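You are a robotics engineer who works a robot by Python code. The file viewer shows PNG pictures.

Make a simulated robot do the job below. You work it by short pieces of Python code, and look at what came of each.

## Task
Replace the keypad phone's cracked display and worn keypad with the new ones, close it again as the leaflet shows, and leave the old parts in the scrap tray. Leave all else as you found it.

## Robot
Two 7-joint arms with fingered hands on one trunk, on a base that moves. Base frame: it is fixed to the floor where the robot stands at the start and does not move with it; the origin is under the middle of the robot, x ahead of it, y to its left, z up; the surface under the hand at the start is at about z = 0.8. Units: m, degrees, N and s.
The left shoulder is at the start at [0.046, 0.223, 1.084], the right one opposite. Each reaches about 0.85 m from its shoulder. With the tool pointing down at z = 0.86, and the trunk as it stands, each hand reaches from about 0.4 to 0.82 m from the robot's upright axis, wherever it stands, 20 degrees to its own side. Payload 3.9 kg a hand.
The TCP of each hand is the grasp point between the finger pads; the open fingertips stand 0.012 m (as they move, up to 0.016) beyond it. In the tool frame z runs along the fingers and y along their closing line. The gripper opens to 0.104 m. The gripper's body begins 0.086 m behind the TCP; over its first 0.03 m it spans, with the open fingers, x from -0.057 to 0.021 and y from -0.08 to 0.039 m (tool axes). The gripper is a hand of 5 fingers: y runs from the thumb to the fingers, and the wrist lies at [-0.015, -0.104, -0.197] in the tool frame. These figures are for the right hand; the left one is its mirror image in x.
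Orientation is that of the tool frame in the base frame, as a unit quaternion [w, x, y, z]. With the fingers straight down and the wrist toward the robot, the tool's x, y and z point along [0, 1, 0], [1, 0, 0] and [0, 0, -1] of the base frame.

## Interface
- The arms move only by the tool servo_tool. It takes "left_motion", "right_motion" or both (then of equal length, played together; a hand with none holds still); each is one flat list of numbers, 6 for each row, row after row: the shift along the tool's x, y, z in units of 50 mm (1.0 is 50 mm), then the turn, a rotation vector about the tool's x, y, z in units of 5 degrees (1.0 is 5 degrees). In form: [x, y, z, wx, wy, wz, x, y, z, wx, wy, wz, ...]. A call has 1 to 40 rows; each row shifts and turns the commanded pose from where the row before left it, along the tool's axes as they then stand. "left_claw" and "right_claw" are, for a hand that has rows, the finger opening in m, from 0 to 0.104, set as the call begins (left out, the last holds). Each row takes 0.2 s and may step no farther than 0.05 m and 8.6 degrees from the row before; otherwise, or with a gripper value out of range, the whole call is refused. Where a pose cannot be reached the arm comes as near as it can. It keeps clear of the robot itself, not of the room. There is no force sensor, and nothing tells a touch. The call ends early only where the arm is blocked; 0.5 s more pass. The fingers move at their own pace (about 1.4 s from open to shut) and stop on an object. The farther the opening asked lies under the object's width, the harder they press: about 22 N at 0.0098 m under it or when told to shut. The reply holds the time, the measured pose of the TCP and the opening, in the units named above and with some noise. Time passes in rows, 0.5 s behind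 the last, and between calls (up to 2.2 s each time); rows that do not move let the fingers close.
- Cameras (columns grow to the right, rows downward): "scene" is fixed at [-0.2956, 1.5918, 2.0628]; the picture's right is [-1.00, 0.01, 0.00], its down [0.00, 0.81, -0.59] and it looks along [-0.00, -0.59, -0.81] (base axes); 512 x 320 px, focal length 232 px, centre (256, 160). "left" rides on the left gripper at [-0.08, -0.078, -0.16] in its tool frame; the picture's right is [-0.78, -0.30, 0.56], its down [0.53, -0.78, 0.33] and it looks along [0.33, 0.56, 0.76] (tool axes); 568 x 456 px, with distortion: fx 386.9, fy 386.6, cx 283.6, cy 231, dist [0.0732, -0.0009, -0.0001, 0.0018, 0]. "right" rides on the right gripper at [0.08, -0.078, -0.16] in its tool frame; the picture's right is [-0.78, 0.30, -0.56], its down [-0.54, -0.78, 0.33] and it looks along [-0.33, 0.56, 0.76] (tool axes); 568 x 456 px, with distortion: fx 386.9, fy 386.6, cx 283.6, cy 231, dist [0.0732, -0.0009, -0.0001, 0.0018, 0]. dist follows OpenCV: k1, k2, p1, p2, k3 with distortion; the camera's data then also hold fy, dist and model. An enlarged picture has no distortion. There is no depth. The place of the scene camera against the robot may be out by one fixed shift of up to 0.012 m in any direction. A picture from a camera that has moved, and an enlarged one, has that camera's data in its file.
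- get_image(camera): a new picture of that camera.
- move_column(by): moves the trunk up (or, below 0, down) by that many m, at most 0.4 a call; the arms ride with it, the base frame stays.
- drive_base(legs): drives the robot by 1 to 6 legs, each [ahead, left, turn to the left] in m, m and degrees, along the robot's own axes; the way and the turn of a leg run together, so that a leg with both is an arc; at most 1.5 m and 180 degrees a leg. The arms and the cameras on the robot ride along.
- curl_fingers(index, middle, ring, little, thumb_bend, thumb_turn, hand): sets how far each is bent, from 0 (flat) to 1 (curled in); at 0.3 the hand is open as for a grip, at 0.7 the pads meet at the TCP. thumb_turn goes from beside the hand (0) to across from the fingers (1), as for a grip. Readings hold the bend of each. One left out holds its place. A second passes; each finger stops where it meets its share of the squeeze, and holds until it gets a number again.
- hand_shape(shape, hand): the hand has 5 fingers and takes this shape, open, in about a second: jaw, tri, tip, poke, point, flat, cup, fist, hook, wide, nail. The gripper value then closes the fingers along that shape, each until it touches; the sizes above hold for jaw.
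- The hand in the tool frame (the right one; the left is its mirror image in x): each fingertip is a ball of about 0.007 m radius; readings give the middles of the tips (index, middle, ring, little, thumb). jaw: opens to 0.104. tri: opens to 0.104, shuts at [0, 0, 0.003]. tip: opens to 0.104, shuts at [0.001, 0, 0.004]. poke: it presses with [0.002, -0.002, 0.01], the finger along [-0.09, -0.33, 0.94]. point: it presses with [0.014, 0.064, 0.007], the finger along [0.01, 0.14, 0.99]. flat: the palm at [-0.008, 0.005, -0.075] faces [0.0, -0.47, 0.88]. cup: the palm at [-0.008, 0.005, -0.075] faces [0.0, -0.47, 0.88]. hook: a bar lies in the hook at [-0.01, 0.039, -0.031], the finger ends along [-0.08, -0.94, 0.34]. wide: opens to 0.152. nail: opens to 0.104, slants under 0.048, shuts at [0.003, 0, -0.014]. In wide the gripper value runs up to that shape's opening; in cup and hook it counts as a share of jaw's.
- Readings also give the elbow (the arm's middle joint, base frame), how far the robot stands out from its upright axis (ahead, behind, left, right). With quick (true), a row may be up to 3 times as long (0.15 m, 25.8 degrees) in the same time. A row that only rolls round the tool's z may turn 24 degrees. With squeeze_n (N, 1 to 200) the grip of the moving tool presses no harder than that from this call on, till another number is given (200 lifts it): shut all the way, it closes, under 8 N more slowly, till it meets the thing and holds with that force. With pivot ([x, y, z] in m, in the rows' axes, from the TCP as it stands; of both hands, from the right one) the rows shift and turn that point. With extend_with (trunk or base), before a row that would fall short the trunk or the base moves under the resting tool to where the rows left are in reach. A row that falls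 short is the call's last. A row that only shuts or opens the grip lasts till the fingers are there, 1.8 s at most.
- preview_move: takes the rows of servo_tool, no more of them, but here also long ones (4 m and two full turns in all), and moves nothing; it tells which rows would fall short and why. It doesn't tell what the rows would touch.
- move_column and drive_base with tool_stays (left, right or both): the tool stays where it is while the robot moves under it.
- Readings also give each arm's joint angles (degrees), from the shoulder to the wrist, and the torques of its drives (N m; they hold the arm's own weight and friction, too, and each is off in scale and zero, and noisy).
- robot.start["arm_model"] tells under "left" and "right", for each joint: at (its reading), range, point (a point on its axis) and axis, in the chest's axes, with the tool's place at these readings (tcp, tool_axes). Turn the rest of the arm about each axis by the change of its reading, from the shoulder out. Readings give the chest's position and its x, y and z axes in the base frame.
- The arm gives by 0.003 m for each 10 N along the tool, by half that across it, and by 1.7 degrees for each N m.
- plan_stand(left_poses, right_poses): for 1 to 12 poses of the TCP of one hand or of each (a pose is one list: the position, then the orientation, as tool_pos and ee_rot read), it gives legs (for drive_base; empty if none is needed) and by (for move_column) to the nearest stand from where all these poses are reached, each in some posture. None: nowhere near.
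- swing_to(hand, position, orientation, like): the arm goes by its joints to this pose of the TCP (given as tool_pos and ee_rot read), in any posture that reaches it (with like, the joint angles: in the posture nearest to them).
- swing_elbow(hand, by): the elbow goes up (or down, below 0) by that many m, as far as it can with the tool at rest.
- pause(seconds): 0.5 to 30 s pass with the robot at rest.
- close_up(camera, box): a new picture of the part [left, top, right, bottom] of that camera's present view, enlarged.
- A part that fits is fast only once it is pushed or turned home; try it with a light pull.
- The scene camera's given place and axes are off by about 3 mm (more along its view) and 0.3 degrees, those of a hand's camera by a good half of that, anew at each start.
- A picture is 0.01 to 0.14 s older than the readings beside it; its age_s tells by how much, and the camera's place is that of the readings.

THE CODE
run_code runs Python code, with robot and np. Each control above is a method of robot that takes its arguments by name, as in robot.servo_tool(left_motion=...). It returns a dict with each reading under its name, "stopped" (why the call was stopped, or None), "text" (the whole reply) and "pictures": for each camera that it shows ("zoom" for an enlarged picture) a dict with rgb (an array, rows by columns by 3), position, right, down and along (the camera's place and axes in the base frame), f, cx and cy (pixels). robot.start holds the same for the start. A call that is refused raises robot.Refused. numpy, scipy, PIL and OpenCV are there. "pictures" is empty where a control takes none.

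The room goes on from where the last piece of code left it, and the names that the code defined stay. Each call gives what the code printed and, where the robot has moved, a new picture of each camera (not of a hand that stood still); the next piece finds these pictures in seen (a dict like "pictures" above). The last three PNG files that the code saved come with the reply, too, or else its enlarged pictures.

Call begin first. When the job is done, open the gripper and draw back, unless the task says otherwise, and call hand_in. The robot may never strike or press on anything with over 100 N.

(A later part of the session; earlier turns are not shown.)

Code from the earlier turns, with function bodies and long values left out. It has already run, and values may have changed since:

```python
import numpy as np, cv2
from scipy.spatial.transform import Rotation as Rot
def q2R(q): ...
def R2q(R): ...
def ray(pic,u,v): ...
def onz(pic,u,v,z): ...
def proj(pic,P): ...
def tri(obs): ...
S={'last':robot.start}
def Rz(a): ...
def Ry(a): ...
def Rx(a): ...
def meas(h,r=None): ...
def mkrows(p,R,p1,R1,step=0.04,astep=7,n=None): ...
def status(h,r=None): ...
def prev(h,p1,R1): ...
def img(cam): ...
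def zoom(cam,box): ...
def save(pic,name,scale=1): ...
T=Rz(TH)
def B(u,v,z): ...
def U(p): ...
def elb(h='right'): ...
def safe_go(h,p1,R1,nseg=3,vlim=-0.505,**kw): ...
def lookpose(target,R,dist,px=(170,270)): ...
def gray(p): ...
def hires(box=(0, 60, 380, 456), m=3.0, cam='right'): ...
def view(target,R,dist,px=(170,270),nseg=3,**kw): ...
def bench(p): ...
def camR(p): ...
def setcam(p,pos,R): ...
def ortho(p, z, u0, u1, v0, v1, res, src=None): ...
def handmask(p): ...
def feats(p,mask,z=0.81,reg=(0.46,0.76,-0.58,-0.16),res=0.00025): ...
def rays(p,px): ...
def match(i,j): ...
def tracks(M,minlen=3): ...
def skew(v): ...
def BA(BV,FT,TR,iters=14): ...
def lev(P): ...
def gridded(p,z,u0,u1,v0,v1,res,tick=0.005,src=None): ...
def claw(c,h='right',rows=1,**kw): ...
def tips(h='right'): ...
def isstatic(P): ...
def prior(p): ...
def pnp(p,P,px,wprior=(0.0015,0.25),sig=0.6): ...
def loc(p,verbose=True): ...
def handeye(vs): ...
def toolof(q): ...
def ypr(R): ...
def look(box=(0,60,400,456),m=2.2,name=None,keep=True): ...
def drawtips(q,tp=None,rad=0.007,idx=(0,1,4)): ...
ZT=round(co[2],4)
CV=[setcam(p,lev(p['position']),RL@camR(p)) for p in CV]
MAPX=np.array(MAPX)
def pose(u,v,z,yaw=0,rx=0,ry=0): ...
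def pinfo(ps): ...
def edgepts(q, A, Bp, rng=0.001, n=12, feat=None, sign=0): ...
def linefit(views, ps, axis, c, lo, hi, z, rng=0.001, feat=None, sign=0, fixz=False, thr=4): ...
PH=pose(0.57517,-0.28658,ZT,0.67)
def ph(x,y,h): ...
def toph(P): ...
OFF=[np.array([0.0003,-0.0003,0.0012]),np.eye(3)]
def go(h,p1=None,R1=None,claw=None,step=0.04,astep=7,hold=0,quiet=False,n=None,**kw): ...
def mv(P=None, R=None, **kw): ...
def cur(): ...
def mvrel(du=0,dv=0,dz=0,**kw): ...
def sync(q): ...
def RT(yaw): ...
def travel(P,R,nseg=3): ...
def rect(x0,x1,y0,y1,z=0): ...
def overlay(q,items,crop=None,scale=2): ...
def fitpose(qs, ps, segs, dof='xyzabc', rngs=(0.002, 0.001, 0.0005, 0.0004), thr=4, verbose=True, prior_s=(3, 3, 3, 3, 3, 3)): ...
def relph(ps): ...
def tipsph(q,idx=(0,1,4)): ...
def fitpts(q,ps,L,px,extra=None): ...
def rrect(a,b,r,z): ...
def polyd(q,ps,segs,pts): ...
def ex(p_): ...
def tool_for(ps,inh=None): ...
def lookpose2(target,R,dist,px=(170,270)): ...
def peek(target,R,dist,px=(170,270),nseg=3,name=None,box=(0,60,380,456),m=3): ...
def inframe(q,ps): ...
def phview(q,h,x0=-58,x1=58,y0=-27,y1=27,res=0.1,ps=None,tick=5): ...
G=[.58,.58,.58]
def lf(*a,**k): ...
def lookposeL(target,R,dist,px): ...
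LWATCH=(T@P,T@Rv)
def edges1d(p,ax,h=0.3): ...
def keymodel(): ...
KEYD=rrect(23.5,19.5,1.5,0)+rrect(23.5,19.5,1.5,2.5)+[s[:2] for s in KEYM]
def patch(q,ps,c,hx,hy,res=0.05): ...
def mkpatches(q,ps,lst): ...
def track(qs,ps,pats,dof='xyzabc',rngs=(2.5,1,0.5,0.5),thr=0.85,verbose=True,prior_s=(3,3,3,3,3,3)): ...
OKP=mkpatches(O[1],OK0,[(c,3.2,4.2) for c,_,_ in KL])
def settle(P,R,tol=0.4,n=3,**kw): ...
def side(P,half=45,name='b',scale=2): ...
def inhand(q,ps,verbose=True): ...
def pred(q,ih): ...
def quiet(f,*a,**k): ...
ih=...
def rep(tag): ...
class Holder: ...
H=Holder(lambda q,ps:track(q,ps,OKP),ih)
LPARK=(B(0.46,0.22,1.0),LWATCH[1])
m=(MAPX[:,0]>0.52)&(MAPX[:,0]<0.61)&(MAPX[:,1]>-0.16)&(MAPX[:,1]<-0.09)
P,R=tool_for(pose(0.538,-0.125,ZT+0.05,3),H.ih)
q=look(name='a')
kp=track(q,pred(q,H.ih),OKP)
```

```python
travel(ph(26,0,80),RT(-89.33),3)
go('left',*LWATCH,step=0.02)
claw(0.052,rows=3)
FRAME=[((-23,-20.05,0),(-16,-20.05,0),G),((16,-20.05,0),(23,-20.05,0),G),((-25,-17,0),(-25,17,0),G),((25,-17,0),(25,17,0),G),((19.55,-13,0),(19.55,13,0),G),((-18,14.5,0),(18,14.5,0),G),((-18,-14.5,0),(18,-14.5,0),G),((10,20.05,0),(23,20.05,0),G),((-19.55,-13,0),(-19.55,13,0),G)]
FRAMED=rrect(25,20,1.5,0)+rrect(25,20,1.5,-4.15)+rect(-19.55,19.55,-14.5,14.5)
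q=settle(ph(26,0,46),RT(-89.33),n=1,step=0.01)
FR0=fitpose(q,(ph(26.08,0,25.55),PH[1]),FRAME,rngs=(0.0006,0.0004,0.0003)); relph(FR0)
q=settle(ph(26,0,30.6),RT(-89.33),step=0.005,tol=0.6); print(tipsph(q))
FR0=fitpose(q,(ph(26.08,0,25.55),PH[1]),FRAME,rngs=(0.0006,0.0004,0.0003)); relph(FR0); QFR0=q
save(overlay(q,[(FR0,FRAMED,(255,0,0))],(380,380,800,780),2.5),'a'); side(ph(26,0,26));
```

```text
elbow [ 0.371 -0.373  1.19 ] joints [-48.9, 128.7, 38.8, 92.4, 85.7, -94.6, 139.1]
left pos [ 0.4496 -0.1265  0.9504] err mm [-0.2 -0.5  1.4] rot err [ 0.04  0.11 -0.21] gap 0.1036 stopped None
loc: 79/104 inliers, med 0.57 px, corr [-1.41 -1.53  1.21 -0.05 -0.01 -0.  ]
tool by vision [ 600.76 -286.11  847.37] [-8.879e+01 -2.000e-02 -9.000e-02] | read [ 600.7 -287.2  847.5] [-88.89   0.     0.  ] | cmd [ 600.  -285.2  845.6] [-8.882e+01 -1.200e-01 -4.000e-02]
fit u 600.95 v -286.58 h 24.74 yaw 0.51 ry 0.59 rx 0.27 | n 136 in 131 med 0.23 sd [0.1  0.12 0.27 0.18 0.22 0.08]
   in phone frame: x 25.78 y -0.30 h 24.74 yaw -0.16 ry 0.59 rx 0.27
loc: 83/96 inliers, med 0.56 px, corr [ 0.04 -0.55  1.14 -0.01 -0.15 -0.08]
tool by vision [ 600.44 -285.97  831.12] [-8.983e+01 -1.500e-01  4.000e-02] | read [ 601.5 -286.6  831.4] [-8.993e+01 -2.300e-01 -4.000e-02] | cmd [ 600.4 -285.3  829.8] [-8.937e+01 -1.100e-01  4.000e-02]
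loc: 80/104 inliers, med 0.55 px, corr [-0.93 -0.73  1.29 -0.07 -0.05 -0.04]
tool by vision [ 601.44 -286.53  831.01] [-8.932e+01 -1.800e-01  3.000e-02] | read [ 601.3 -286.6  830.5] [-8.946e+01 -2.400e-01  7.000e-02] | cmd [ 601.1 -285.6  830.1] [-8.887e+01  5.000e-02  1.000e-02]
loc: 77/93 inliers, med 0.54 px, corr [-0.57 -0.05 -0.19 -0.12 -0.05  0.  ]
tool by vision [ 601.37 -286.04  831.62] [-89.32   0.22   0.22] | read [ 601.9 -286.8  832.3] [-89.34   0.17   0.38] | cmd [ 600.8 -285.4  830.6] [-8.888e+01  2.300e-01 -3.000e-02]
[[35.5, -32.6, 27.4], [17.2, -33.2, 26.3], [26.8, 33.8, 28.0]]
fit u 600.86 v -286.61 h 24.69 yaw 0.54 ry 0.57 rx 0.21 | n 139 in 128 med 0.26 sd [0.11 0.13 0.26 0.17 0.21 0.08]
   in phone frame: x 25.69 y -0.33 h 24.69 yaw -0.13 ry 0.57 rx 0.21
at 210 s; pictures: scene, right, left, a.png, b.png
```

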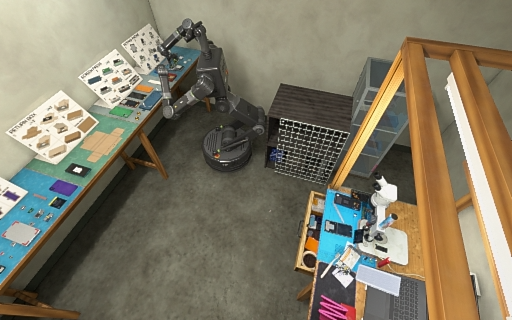

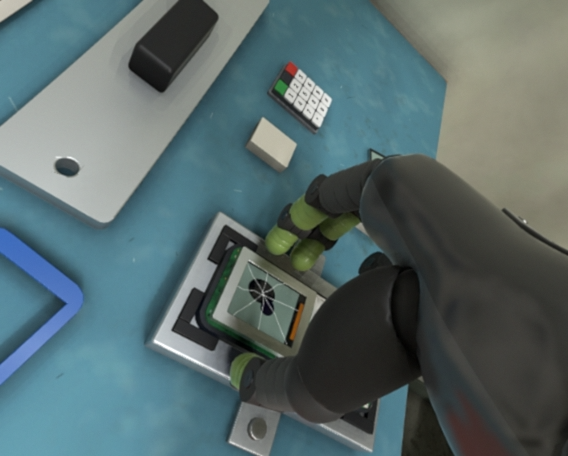

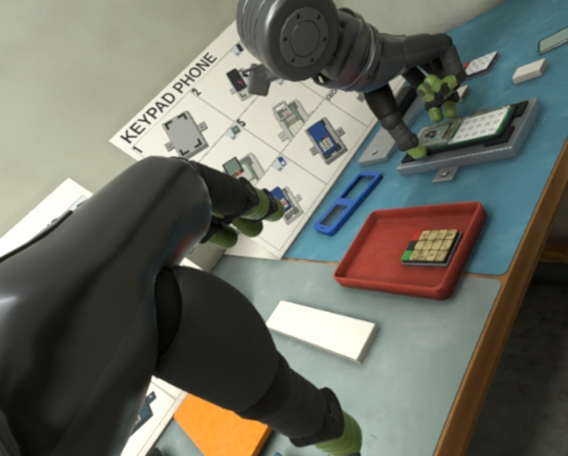

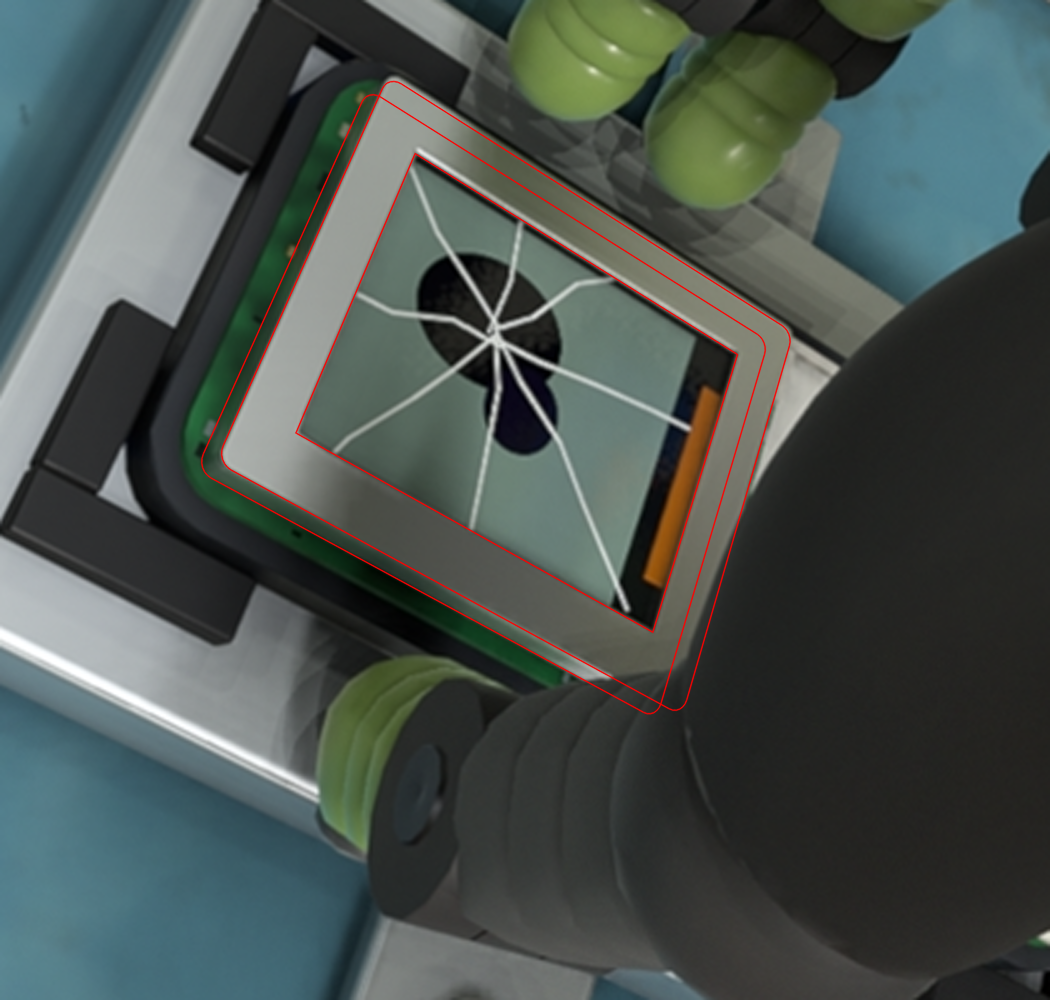

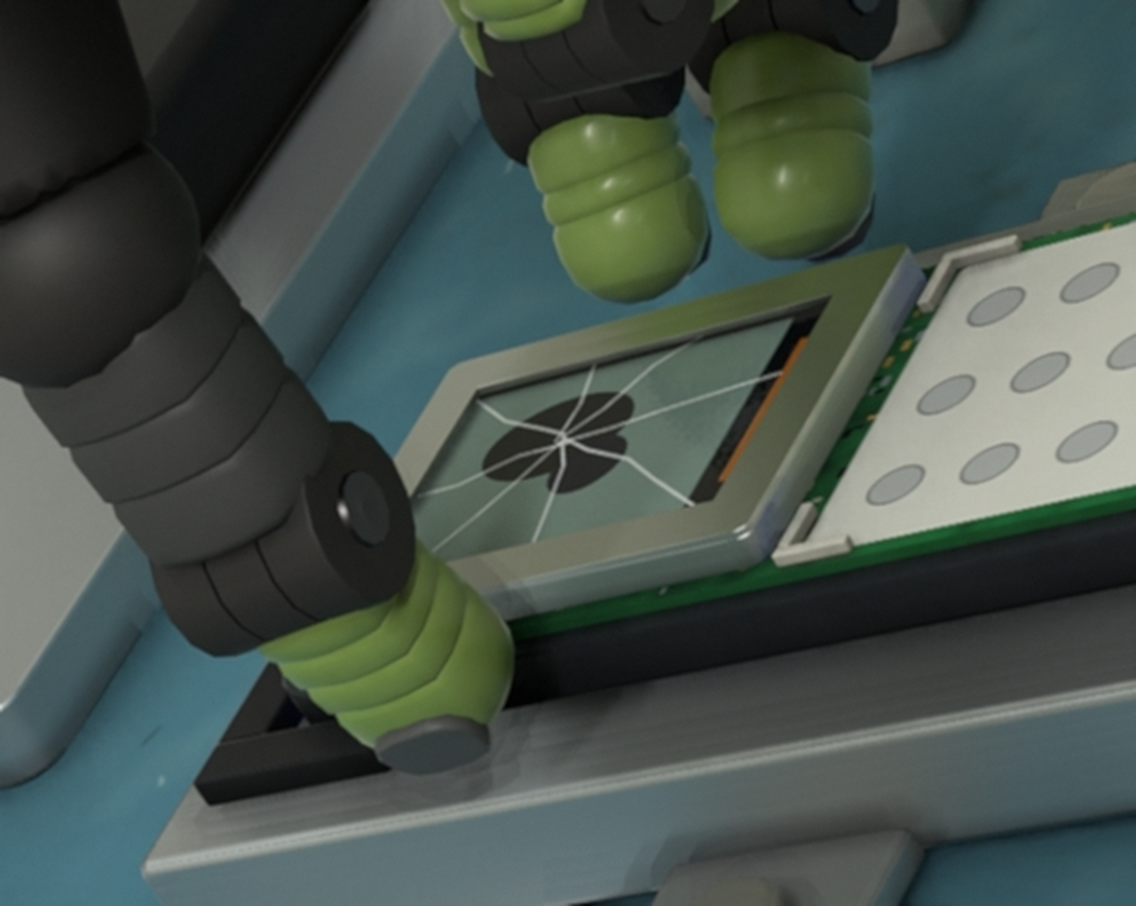

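```python
FRAME=[((-23,-20.05,0),(-16,-20.05,0),G),((16,-20.05,0),(23,-20.05,0),G),((-25,-17,0),(-25,10,0),G),((25,-17,0),(25,17,0),G),((19.55,-13,0),(19.55,13,0),G),((-18,14.5,0),(18,14.5,0),G),((-18,-14.5,-0.9),(18,-14.5,-0.9),G),((12,20.05,0),(23,20.05,0),G),((-19.55,-13,-0.9),(-19.55,13,-0.9),G)]
FR0=fitpose(QFR0,(ph(26.08,0,25.55),PH[1]),FRAME,rngs=(0.0006,0.0004,0.0003)); relph(FR0)
mvrel(0,-0.4,-0.6,hold=1)
r=claw(0.0,rows=1,squeeze_n=4); S['last']=robot.pause(seconds=1.5); print(r['right_finger_gap'],S['last']['right_finger_gap'],S['last']['right_joint torques'])
q=look(); print(tipsph(q))
ffr=lambda q,ps:fitpose(q,ps,FRAME,rngs=(0.0015,0.0007,0.0004,0.0003))
fp=ffr(q,FR0); relph(fp); H=Holder(ffr,inhand(q,fp)); side(ph(26,0,26),name='c')
mvrel(dz=3,step=0.001,hold=1); H.see(); print(S['last']['right_joint torques'])
save(overlay(H.q,[(H.ps,FRAMED,(255,0,0))],(380,380,800,780),2.5),'a'); side(ph(26,0,26));
```

```text
fit u 601.45 v -286.05 h 26.53 yaw 0.64 ry 0.53 rx 0.23 | n 149 in 125 med 0.28 sd [0.11 0.12 0.26 0.15 0.19 0.06]
   in phone frame: x 26.29 y 0.22 h 26.53 yaw -0.03 ry 0.53 rx 0.23
0.0356 0.0331 [10.36, 4.82, 6.93, -1.11, 0.0, -0.2, 0.06]
loc: 70/93 inliers, med 0.42 px, corr [-0.28 -0.3   1.    0.07 -0.09 -0.07]
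tool by vision [ 601.29 -287.05  832.96] [-89.33   0.26   0.23] | read [ 601.3 -286.5  833.7] [-89.34   0.28   0.4 ] | cmd [ 600.8 -285.8  830. ] [-8.888e+01  2.300e-01 -3.000e-02]
[[34.8, -25.1, 27.2], [17.9, -24.4, 28.1], [26.5, 24.7, 29.2]]
fit u 601.70 v -285.68 h 27.17 yaw 0.68 ry 0.21 rx 0.26 | n 145 in 133 med 0.24 sd [0.11 0.13 0.27 0.18 0.19 0.07]
   in phone frame: x 26.54 y 0.59 h 27.17 yaw 0.01 ry 0.21 rx 0.26
   in hand [ 0.4  -1.35  4.89] [0.03 0.48 0.02] gap 0.0331
 part x 26.47 y 0.55 h 27.03 yaw -0.04 ry 0.18 rx 0.11 | tool [25.72 -0.6  34.26] inh [ 0.72 -1.13  7.24] [-0.09  0.42 -0.06] n 79 7 gap 0.0317
[11.06, 4.93, 7.41, -1.24, -0.03, -0.35, 0.03]
at 214 s; pictures: scene, right, c.png, a.png, b.png
```

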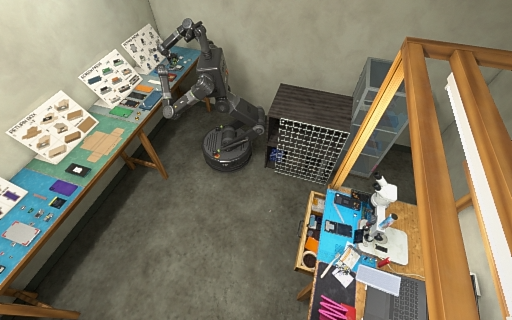

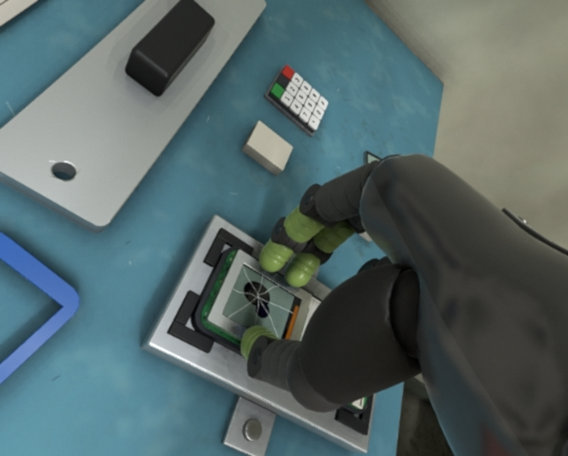

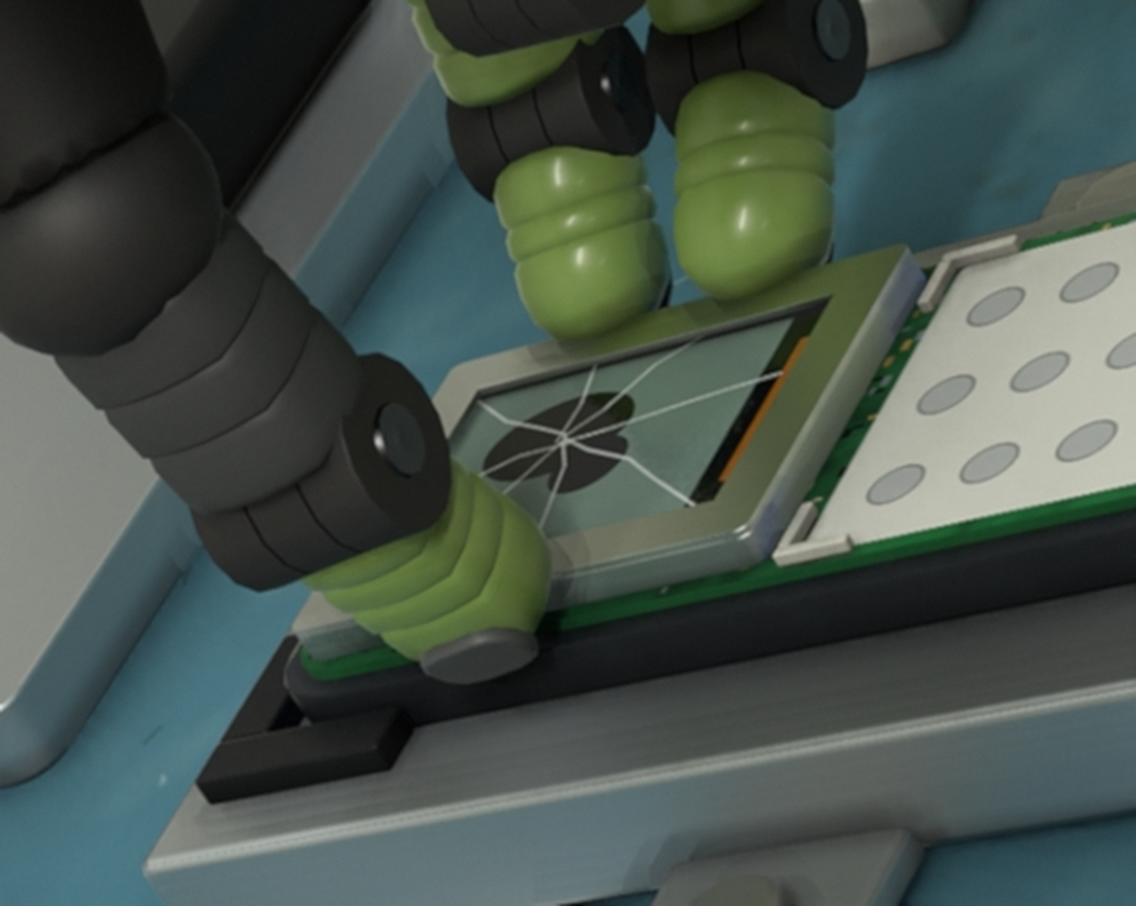

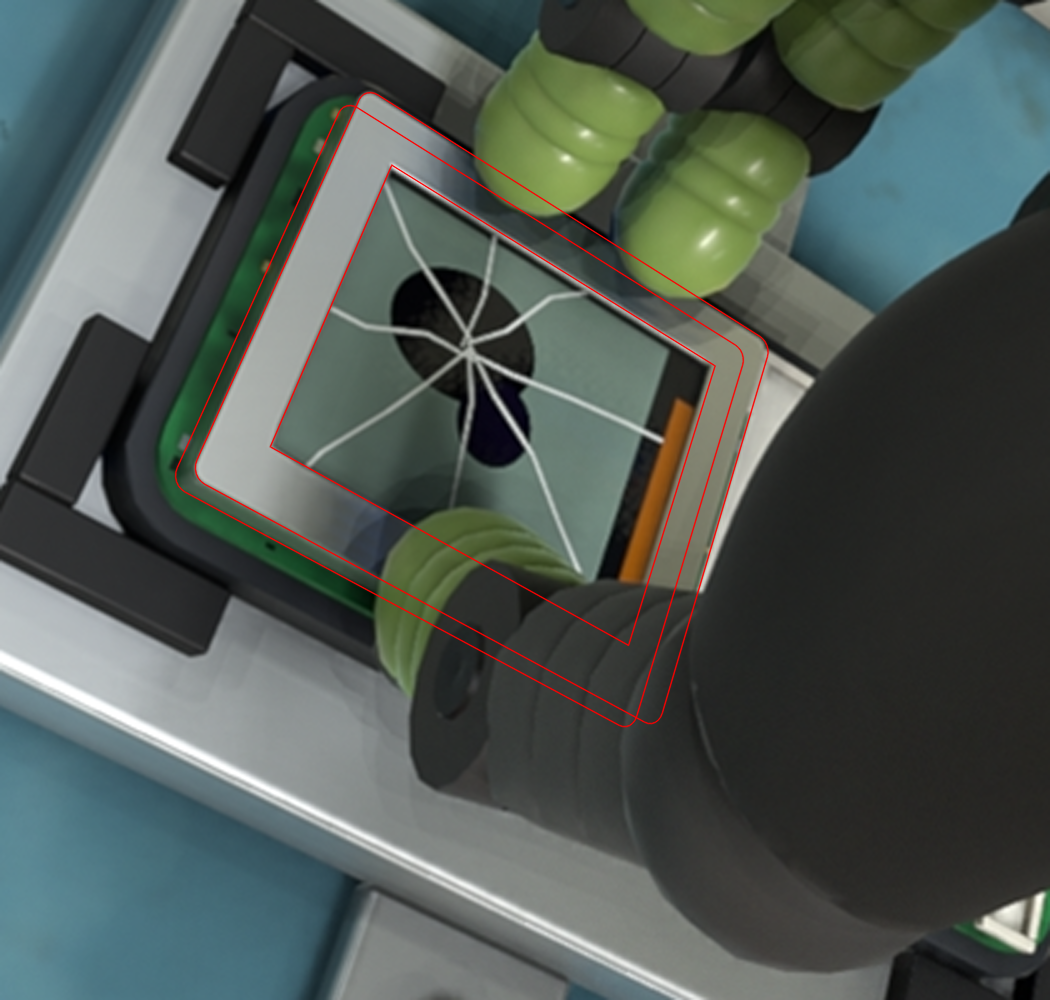

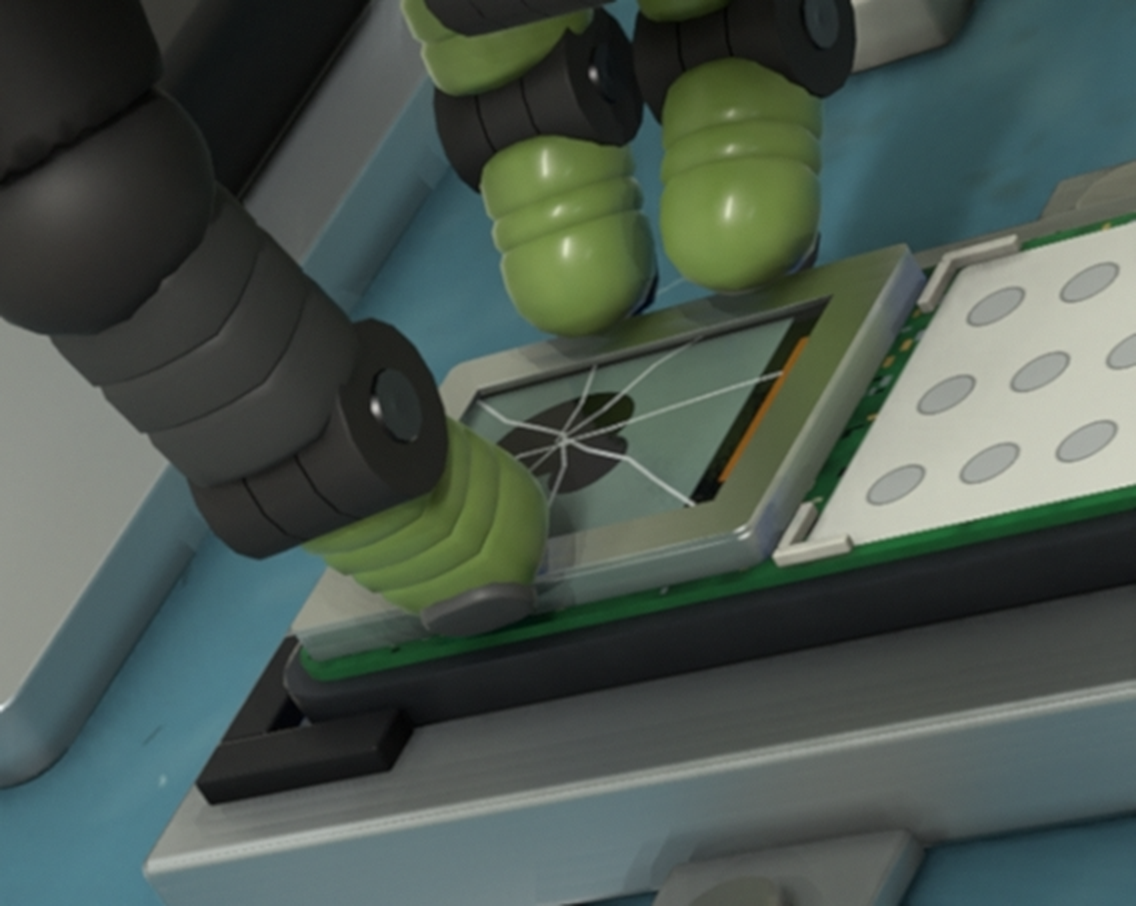

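```python
claw(0.05,rows=2); mvrel(dz=40,step=0.01)
S['last']=robot.hand_shape(shape='nail',hand='right'); claw(0.046,rows=3)
travel(np.array([0.585,-0.42,ZT+0.06]),RT(-89.33),3)
q=settle(np.array([0.585,-0.42,ZT+0.006]),RT(-89.33),n=1,step=0.012)
def probe(tag=''):
    q=quiet(look); tp,tR=toolof(q)
    tq=np.mean([robot.pause(seconds=0.5)['right_joint torques'] for _ in range(1)],0)
    print(tag,'h vis %.2f cmd %.2f'%((tp[2]-ZT)*1000,(cur()[0][2]-ZT)*1000),ypr(tR),'tips',(tips()[[0,4]]*1000).round(1).tolist(),'tq',tq.round(2),'n',q['n']); return q
for hh in(-1,-2.5,-3.5,-4.5,-5.5,-6.5):
    mv(np.array([0.585,-0.42,ZT+hh/1000]),step=0.002,hold=1); q=probe()
save(q,'a'); side(np.array([0.585,-0.42,ZT+0.005]));
```

```text
elbow [ 0.31  -0.45   1.156] joints [-40.5, 110.9, 30.1, 92.2, 72.8, -91.5, 126.3]
loc: 37/54 inliers, med 0.57 px, corr [ 0.48  0.24  0.28 -0.14  0.06 -0.02]
tool by vision [ 583.15 -420.01  807.16] [-8.928e+01 -5.000e-02 -1.400e-01] | read [ 583.3 -419.2  807.6] [-8.923e+01  2.000e-02 -1.100e-01] | cmd [ 584.5 -419.3  805.9] [-8.889e+01  1.000e-02 -2.500e-01]
 h vis -0.51 cmd -1.00 [-8.93e+01 -8.00e-02 -9.00e-02] tips [[1.0, 30.1, -14.1], [1.1, -31.4, -14.0]] tq [ 9.06  7.05  7.6  -1.52 -0.45 -0.69  0.06] n 25
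 h vis -2.13 cmd -2.50 [-89.29   0.11  -0.1 ] tips [[1.0, 30.1, -14.1], [1.1, -31.4, -14.0]] tq [ 9.16  7.41  7.39 -1.58 -0.42 -0.67  0.09] n 30
 h vis -2.51 cmd -3.50 [-8.927e+01 -0.000e+00 -7.000e-02] tips [[1.0, 30.1, -14.1], [1.1, -31.4, -14.0]] tq [ 9.25  7.32  7.38 -1.75 -0.44 -0.71  0.12] n 23
 h vis -3.50 cmd -4.50 [-8.928e+01  8.000e-02 -1.800e-01] tips [[1.0, 30.1, -14.1], [1.1, -31.4, -14.0]] tq [ 8.87  7.48  7.59 -1.65 -0.45 -0.69  0.11] n 24
 h vis -4.87 cmd -5.50 [-8.931e+01 -2.000e-02 -9.000e-02] tips [[1.0, 30.1, -14.1], [1.1, -31.4, -14.0]] tq [ 9.1   7.19  7.61 -1.56 -0.43 -0.69  0.12] n 22
 h vis -6.04 cmd -6.50 [-89.28   0.1   -0.12] tips [[1.0, 30.1, -14.1], [1.1, -31.4, -14.0]] tq [ 8.98  7.03  7.51 -1.53 -0.44 -0.72  0.08] n 24
at 231 s; pictures: scene, right, a.png, b.png
```

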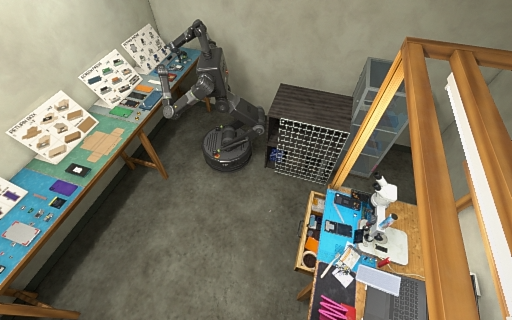

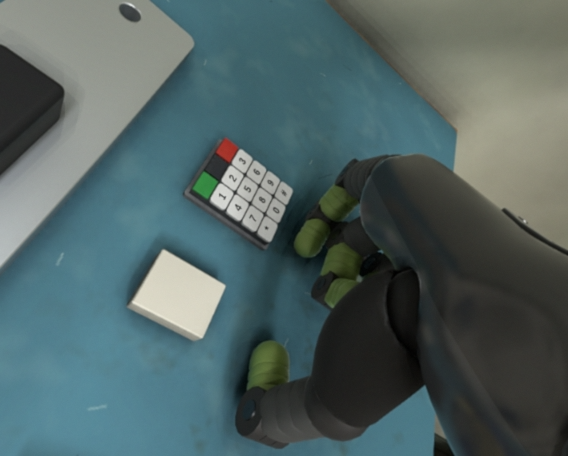

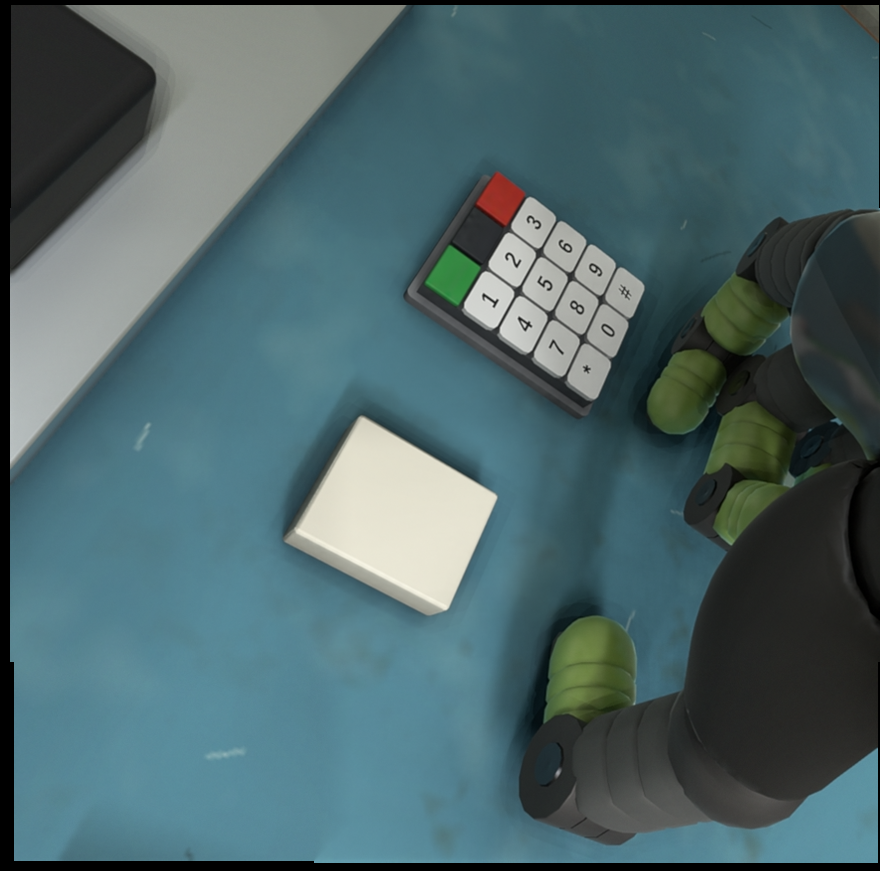

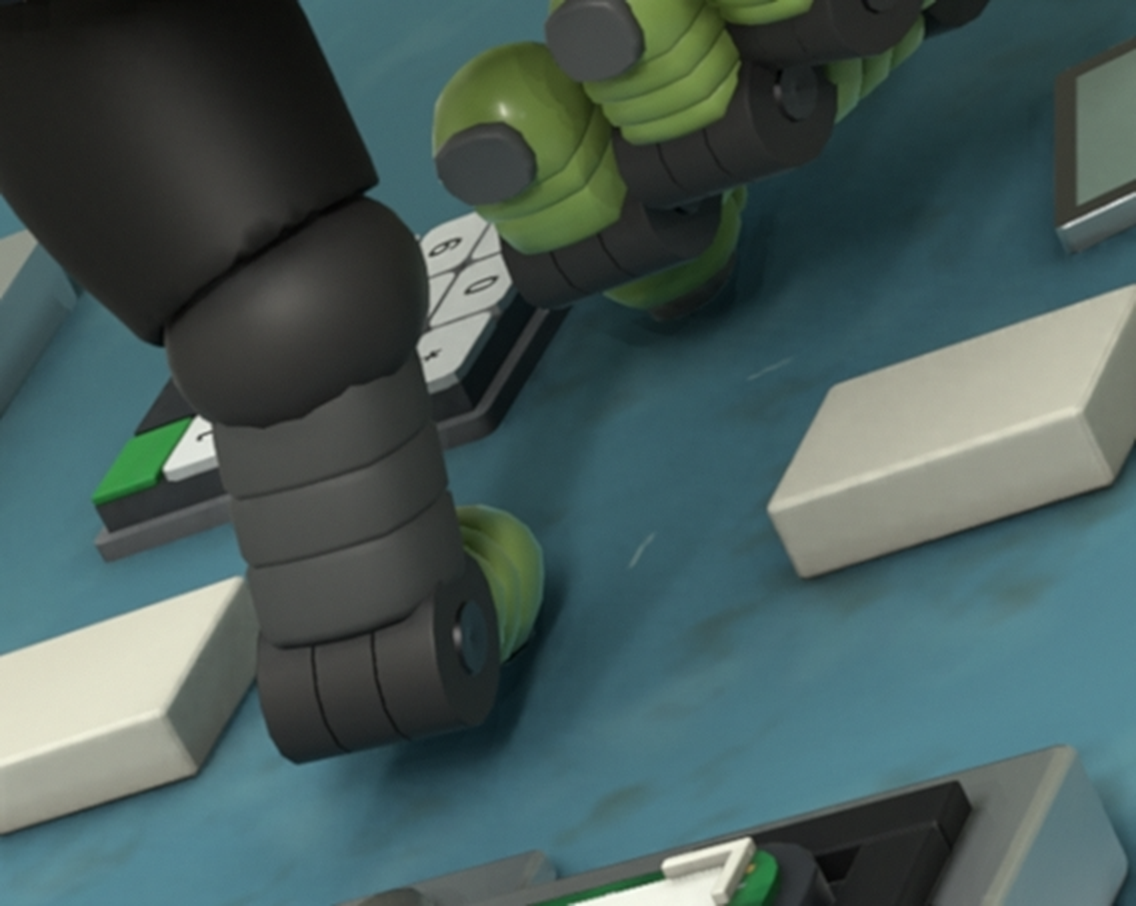

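```python
for hh in(-7.3,-8.1,-8.9,-9.7):
    mv(np.array([0.585,-0.42,ZT+hh/1000]),step=0.002,hold=1); q=probe()
    if S['last']['right_joint torques'][0]<7.8: break
save(q,'a'); side(np.array([0.585,-0.42,ZT+0.005]));
```

```text
h vis -7.01 cmd -7.30 [-89.3    0.22  -0.12] tips [[1.0, 30.1, -14.1], [1.1, -31.4, -14.0]] tq [ 8.83  6.8   7.37 -1.57 -0.39 -0.69  0.06] n 23
 h vis -7.23 cmd -8.10 [-89.26   0.21  -0.09] tips [[1.0, 30.1, -14.1], [1.3, -31.3, -14.5]] tq [ 8.45  6.76  6.85 -1.36 -0.31 -0.65  0.08] n 18
 h vis -7.47 cmd -8.90 [-89.28   0.16  -0.15] tips [[1.0, 30.1, -14.1], [1.3, -31.3, -14.5]] tq [ 8.46  6.13  6.71 -1.06 -0.07 -0.74  0.  ] n 25
 h vis -7.45 cmd -9.70 [-8.936e+01  3.000e-02 -7.000e-02] tips [[1.0, 30.1, -14.1], [1.3, -31.3, -14.5]] tq [ 7.42  6.42  6.04 -1.02 -0.04 -0.55  0.02] n 25
at 236 s; pictures: scene, a.png, b.png
```

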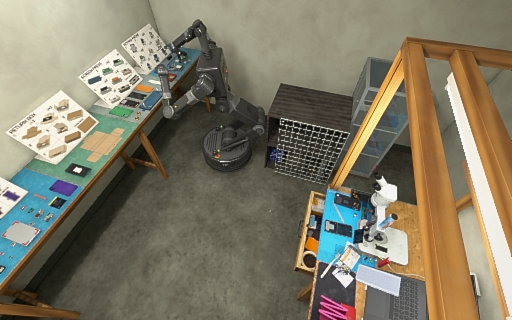

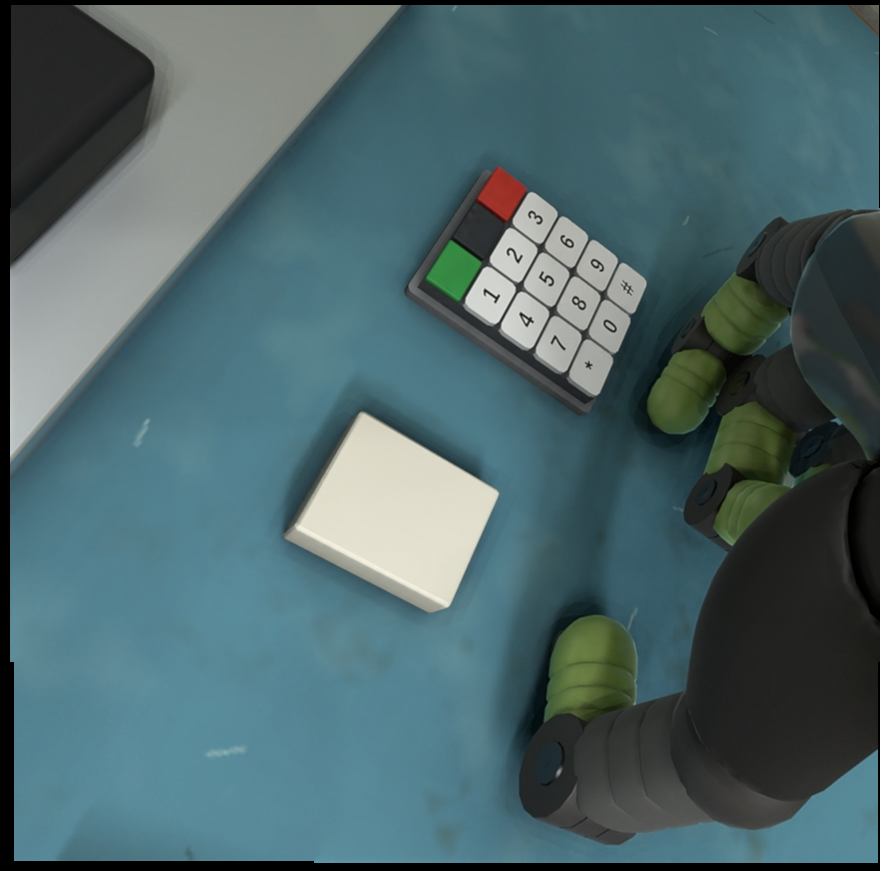

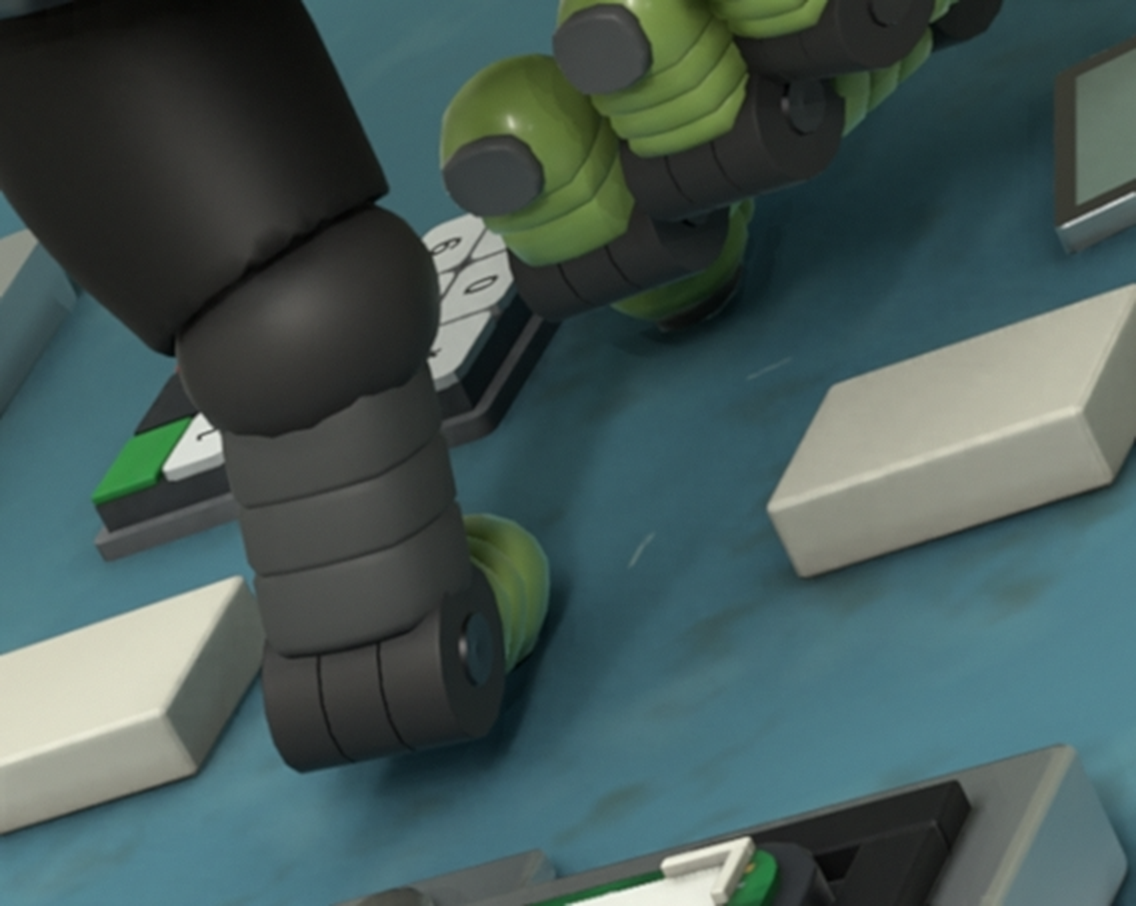

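```python
mvrel(dz=50,step=0.01)
travel(ph(25,0,45),RT(-89.33),3); claw(0.047,rows=2)
q=settle(ph(25,0,24),RT(-89.33),n=1,step=0.008)
def hunt(P,R,tolxy=0.4,tolz=0.2,n=10,step=0.003,tolrot=0.45):
    offs=[]
    for i in range(n):
        mv(P,R,hold=1,step=step); q=quiet(look); tp,tR=toolof(q); offs.append((tp-U(q['cmd'][0]),tR@(T.T@q['cmd'][1]).T))
        e=(tp-P)*1000; er=np.degrees(Rot.from_matrix(tR@R.T).as_rotvec()); print('  try',i,e.round(2),er.round(2),q['n'])
        OFF[0]=np.mean([o[0] for o in offs[-4:]],0); OFF[1]=Rot.from_matrix(np.array([o[1] for o in offs[-4:]])).mean().as_matrix()
        if np.abs(e[:2]).max()<tolxy and abs(e[2])<tolz and np.abs(er).max()<tolrot: break
        if i<n-1 and np.linalg.norm(P-cur()[0])<0.0007: mvrel(dz=1.0)
    return q
q=hunt(ph(25,0,14.6),RT(-89.33),tolxy=0.6); print(tipsph(q,(0,4)))
save(overlay(q,[(FR0,FRAMED,(255,0,0))],(380,300,880,800),2),'a'); side(ph(26,0,26));
```

```text
elbow [ 0.381 -0.361  1.178] joints [-52.6, 130.2, 37.2, 91.5, 85.5, -90.5, 141.9]
loc: 73/86 inliers, med 0.51 px, corr [ 0.14  0.11 -0.05 -0.08 -0.11 -0.  ]
tool by vision [ 600.13 -286.43  826.59] [-8.929e+01  8.000e-02 -1.000e-01] | read [ 600.  -285.2  826.5] [-89.23   0.13  -0.09] | cmd [ 601.5 -285.6  823.6] [-8.894e+01  6.000e-02 -1.100e-01]
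  try 0 [ 1.   -0.18 -1.25] [-0.09 -0.12  0.03] 64
  try 1 [-0.06 -0.56 -0.03] [-0.13 -0.15  0.05] 64
[[26.0, -30.8, 28.5], [26.2, 30.8, 29.0]]
at 243 s; pictures: scene, right, a.png, b.png
```

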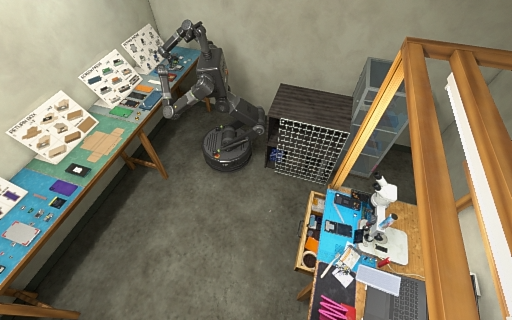

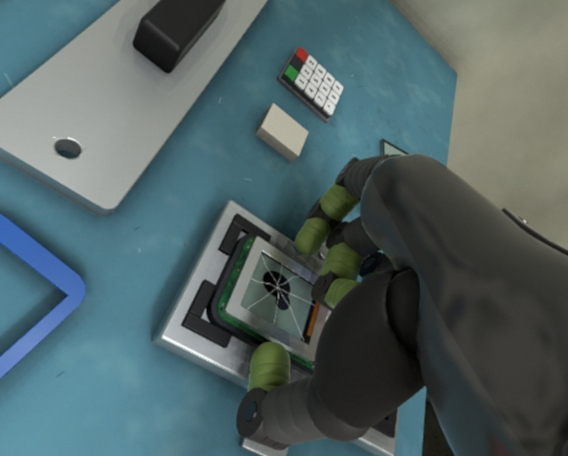

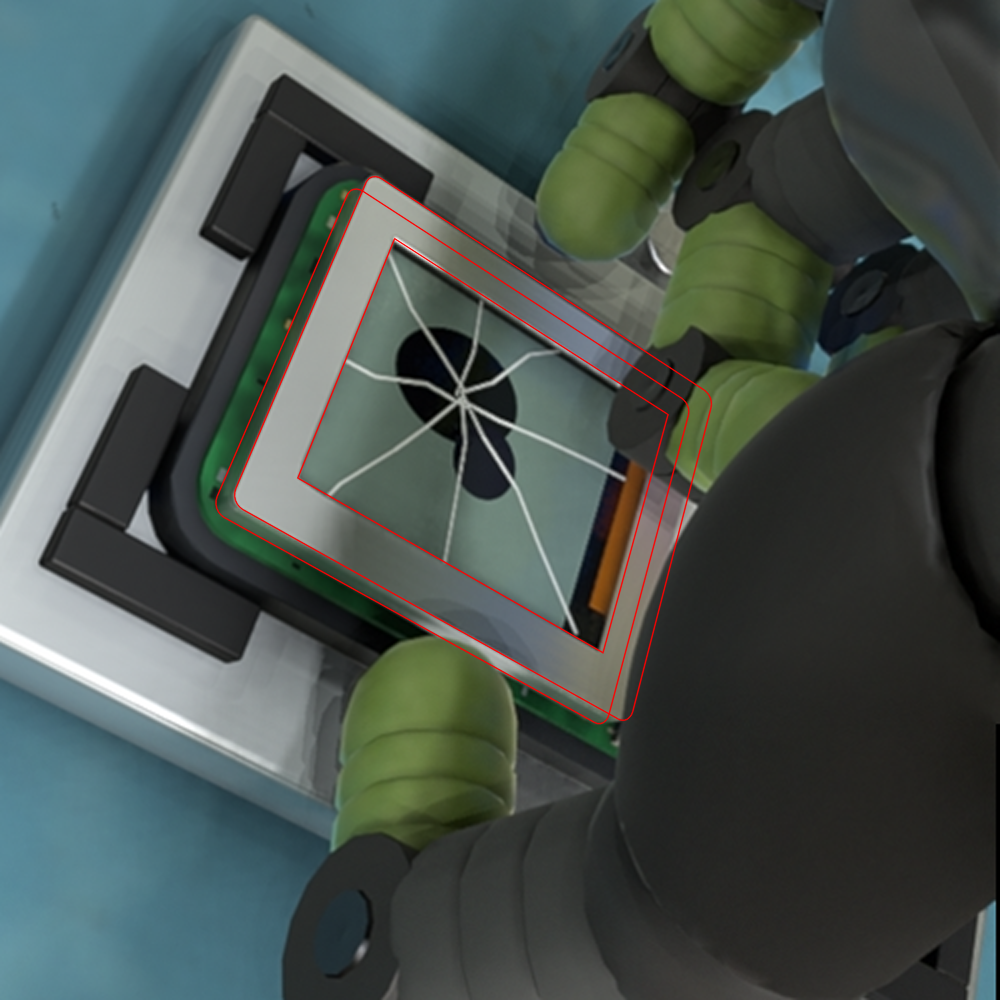

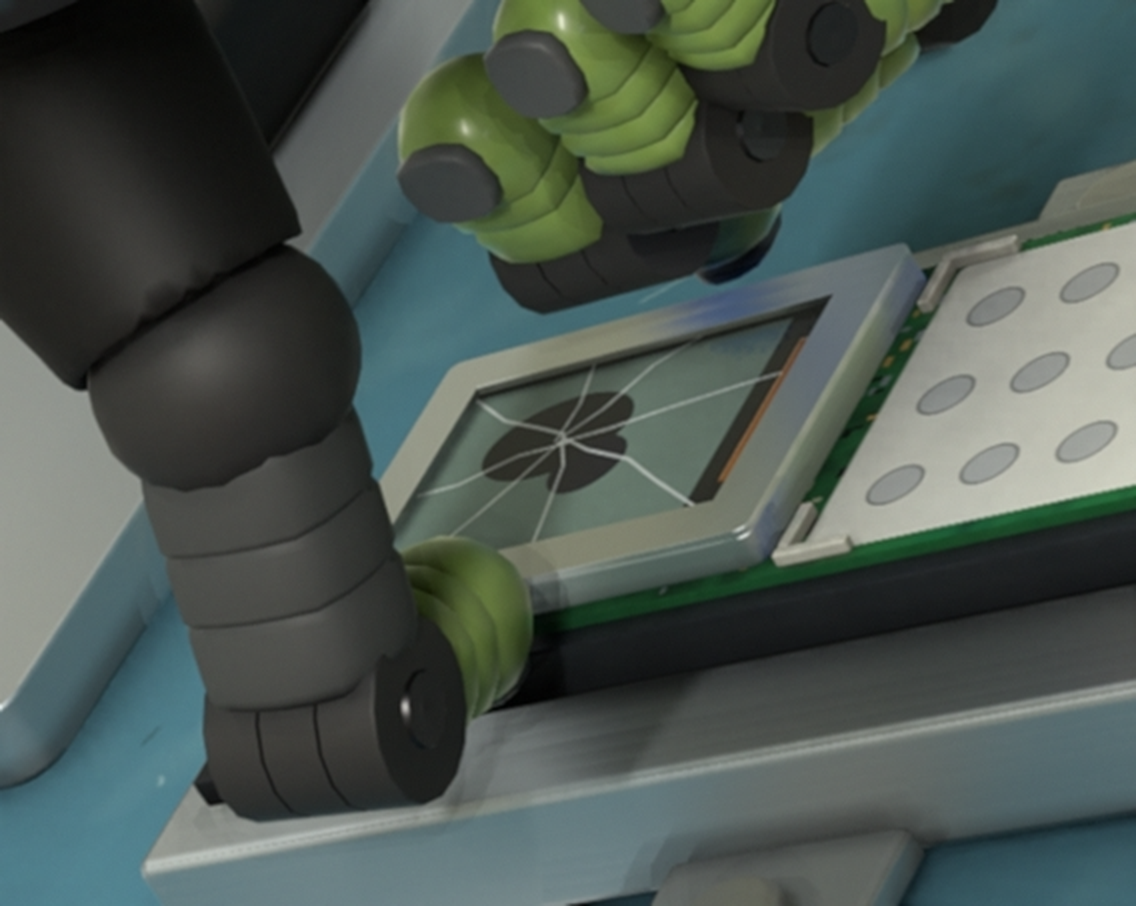

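```python
tq0=S['last']['right_joint torques']
r=claw(0.0,rows=1,squeeze_n=5); print(tq0,r['right_finger_gap'],r['right_joint torques'])
q=look(); print(tipsph(q,(0,4)))
fp=ffr(q,FR0); relph(fp); H=Holder(ffr,inhand(q,fp))
save(overlay(q,[(fp,FRAMED,(255,0,0))],(380,300,880,800),2),'a'); side(ph(26,0,26));
```

```text
[11.65, 4.39, 6.99, -1.74, -0.27, -0.91, 0.07] 0.0347 [11.62, 4.32, 7.17, -1.42, -0.3, -0.33, 0.11]
loc: 65/86 inliers, med 0.62 px, corr [-0.15  0.42  1.06 -0.15 -0.03 -0.06]
tool by vision [ 599.93 -286.92  816.18] [-8.929e+01  7.000e-02 -1.400e-01] | read [ 599.4 -287.   815.8] [-89.23   0.13  -0.09] | cmd [ 600.5 -285.3  813.8] [-89.01  -0.14   0.09]
[[26.4, -24.7, 29.1], [26.8, 25.7, 29.5]]
fit u 601.72 v -285.77 h 27.13 yaw 0.56 ry 0.39 rx 0.23 | n 133 in 110 med 0.27 sd [0.12 0.13 0.25 0.15 0.21 0.08]
   in phone frame: x 26.56 y 0.50 h 27.13 yaw -0.11 ry 0.39 rx 0.23
   in hand [  1.82  -1.1  -11.85] [ 0.38  0.46 -0.15] gap 0.0347
at 244 s; pictures: scene, right, a.png, b.png
```

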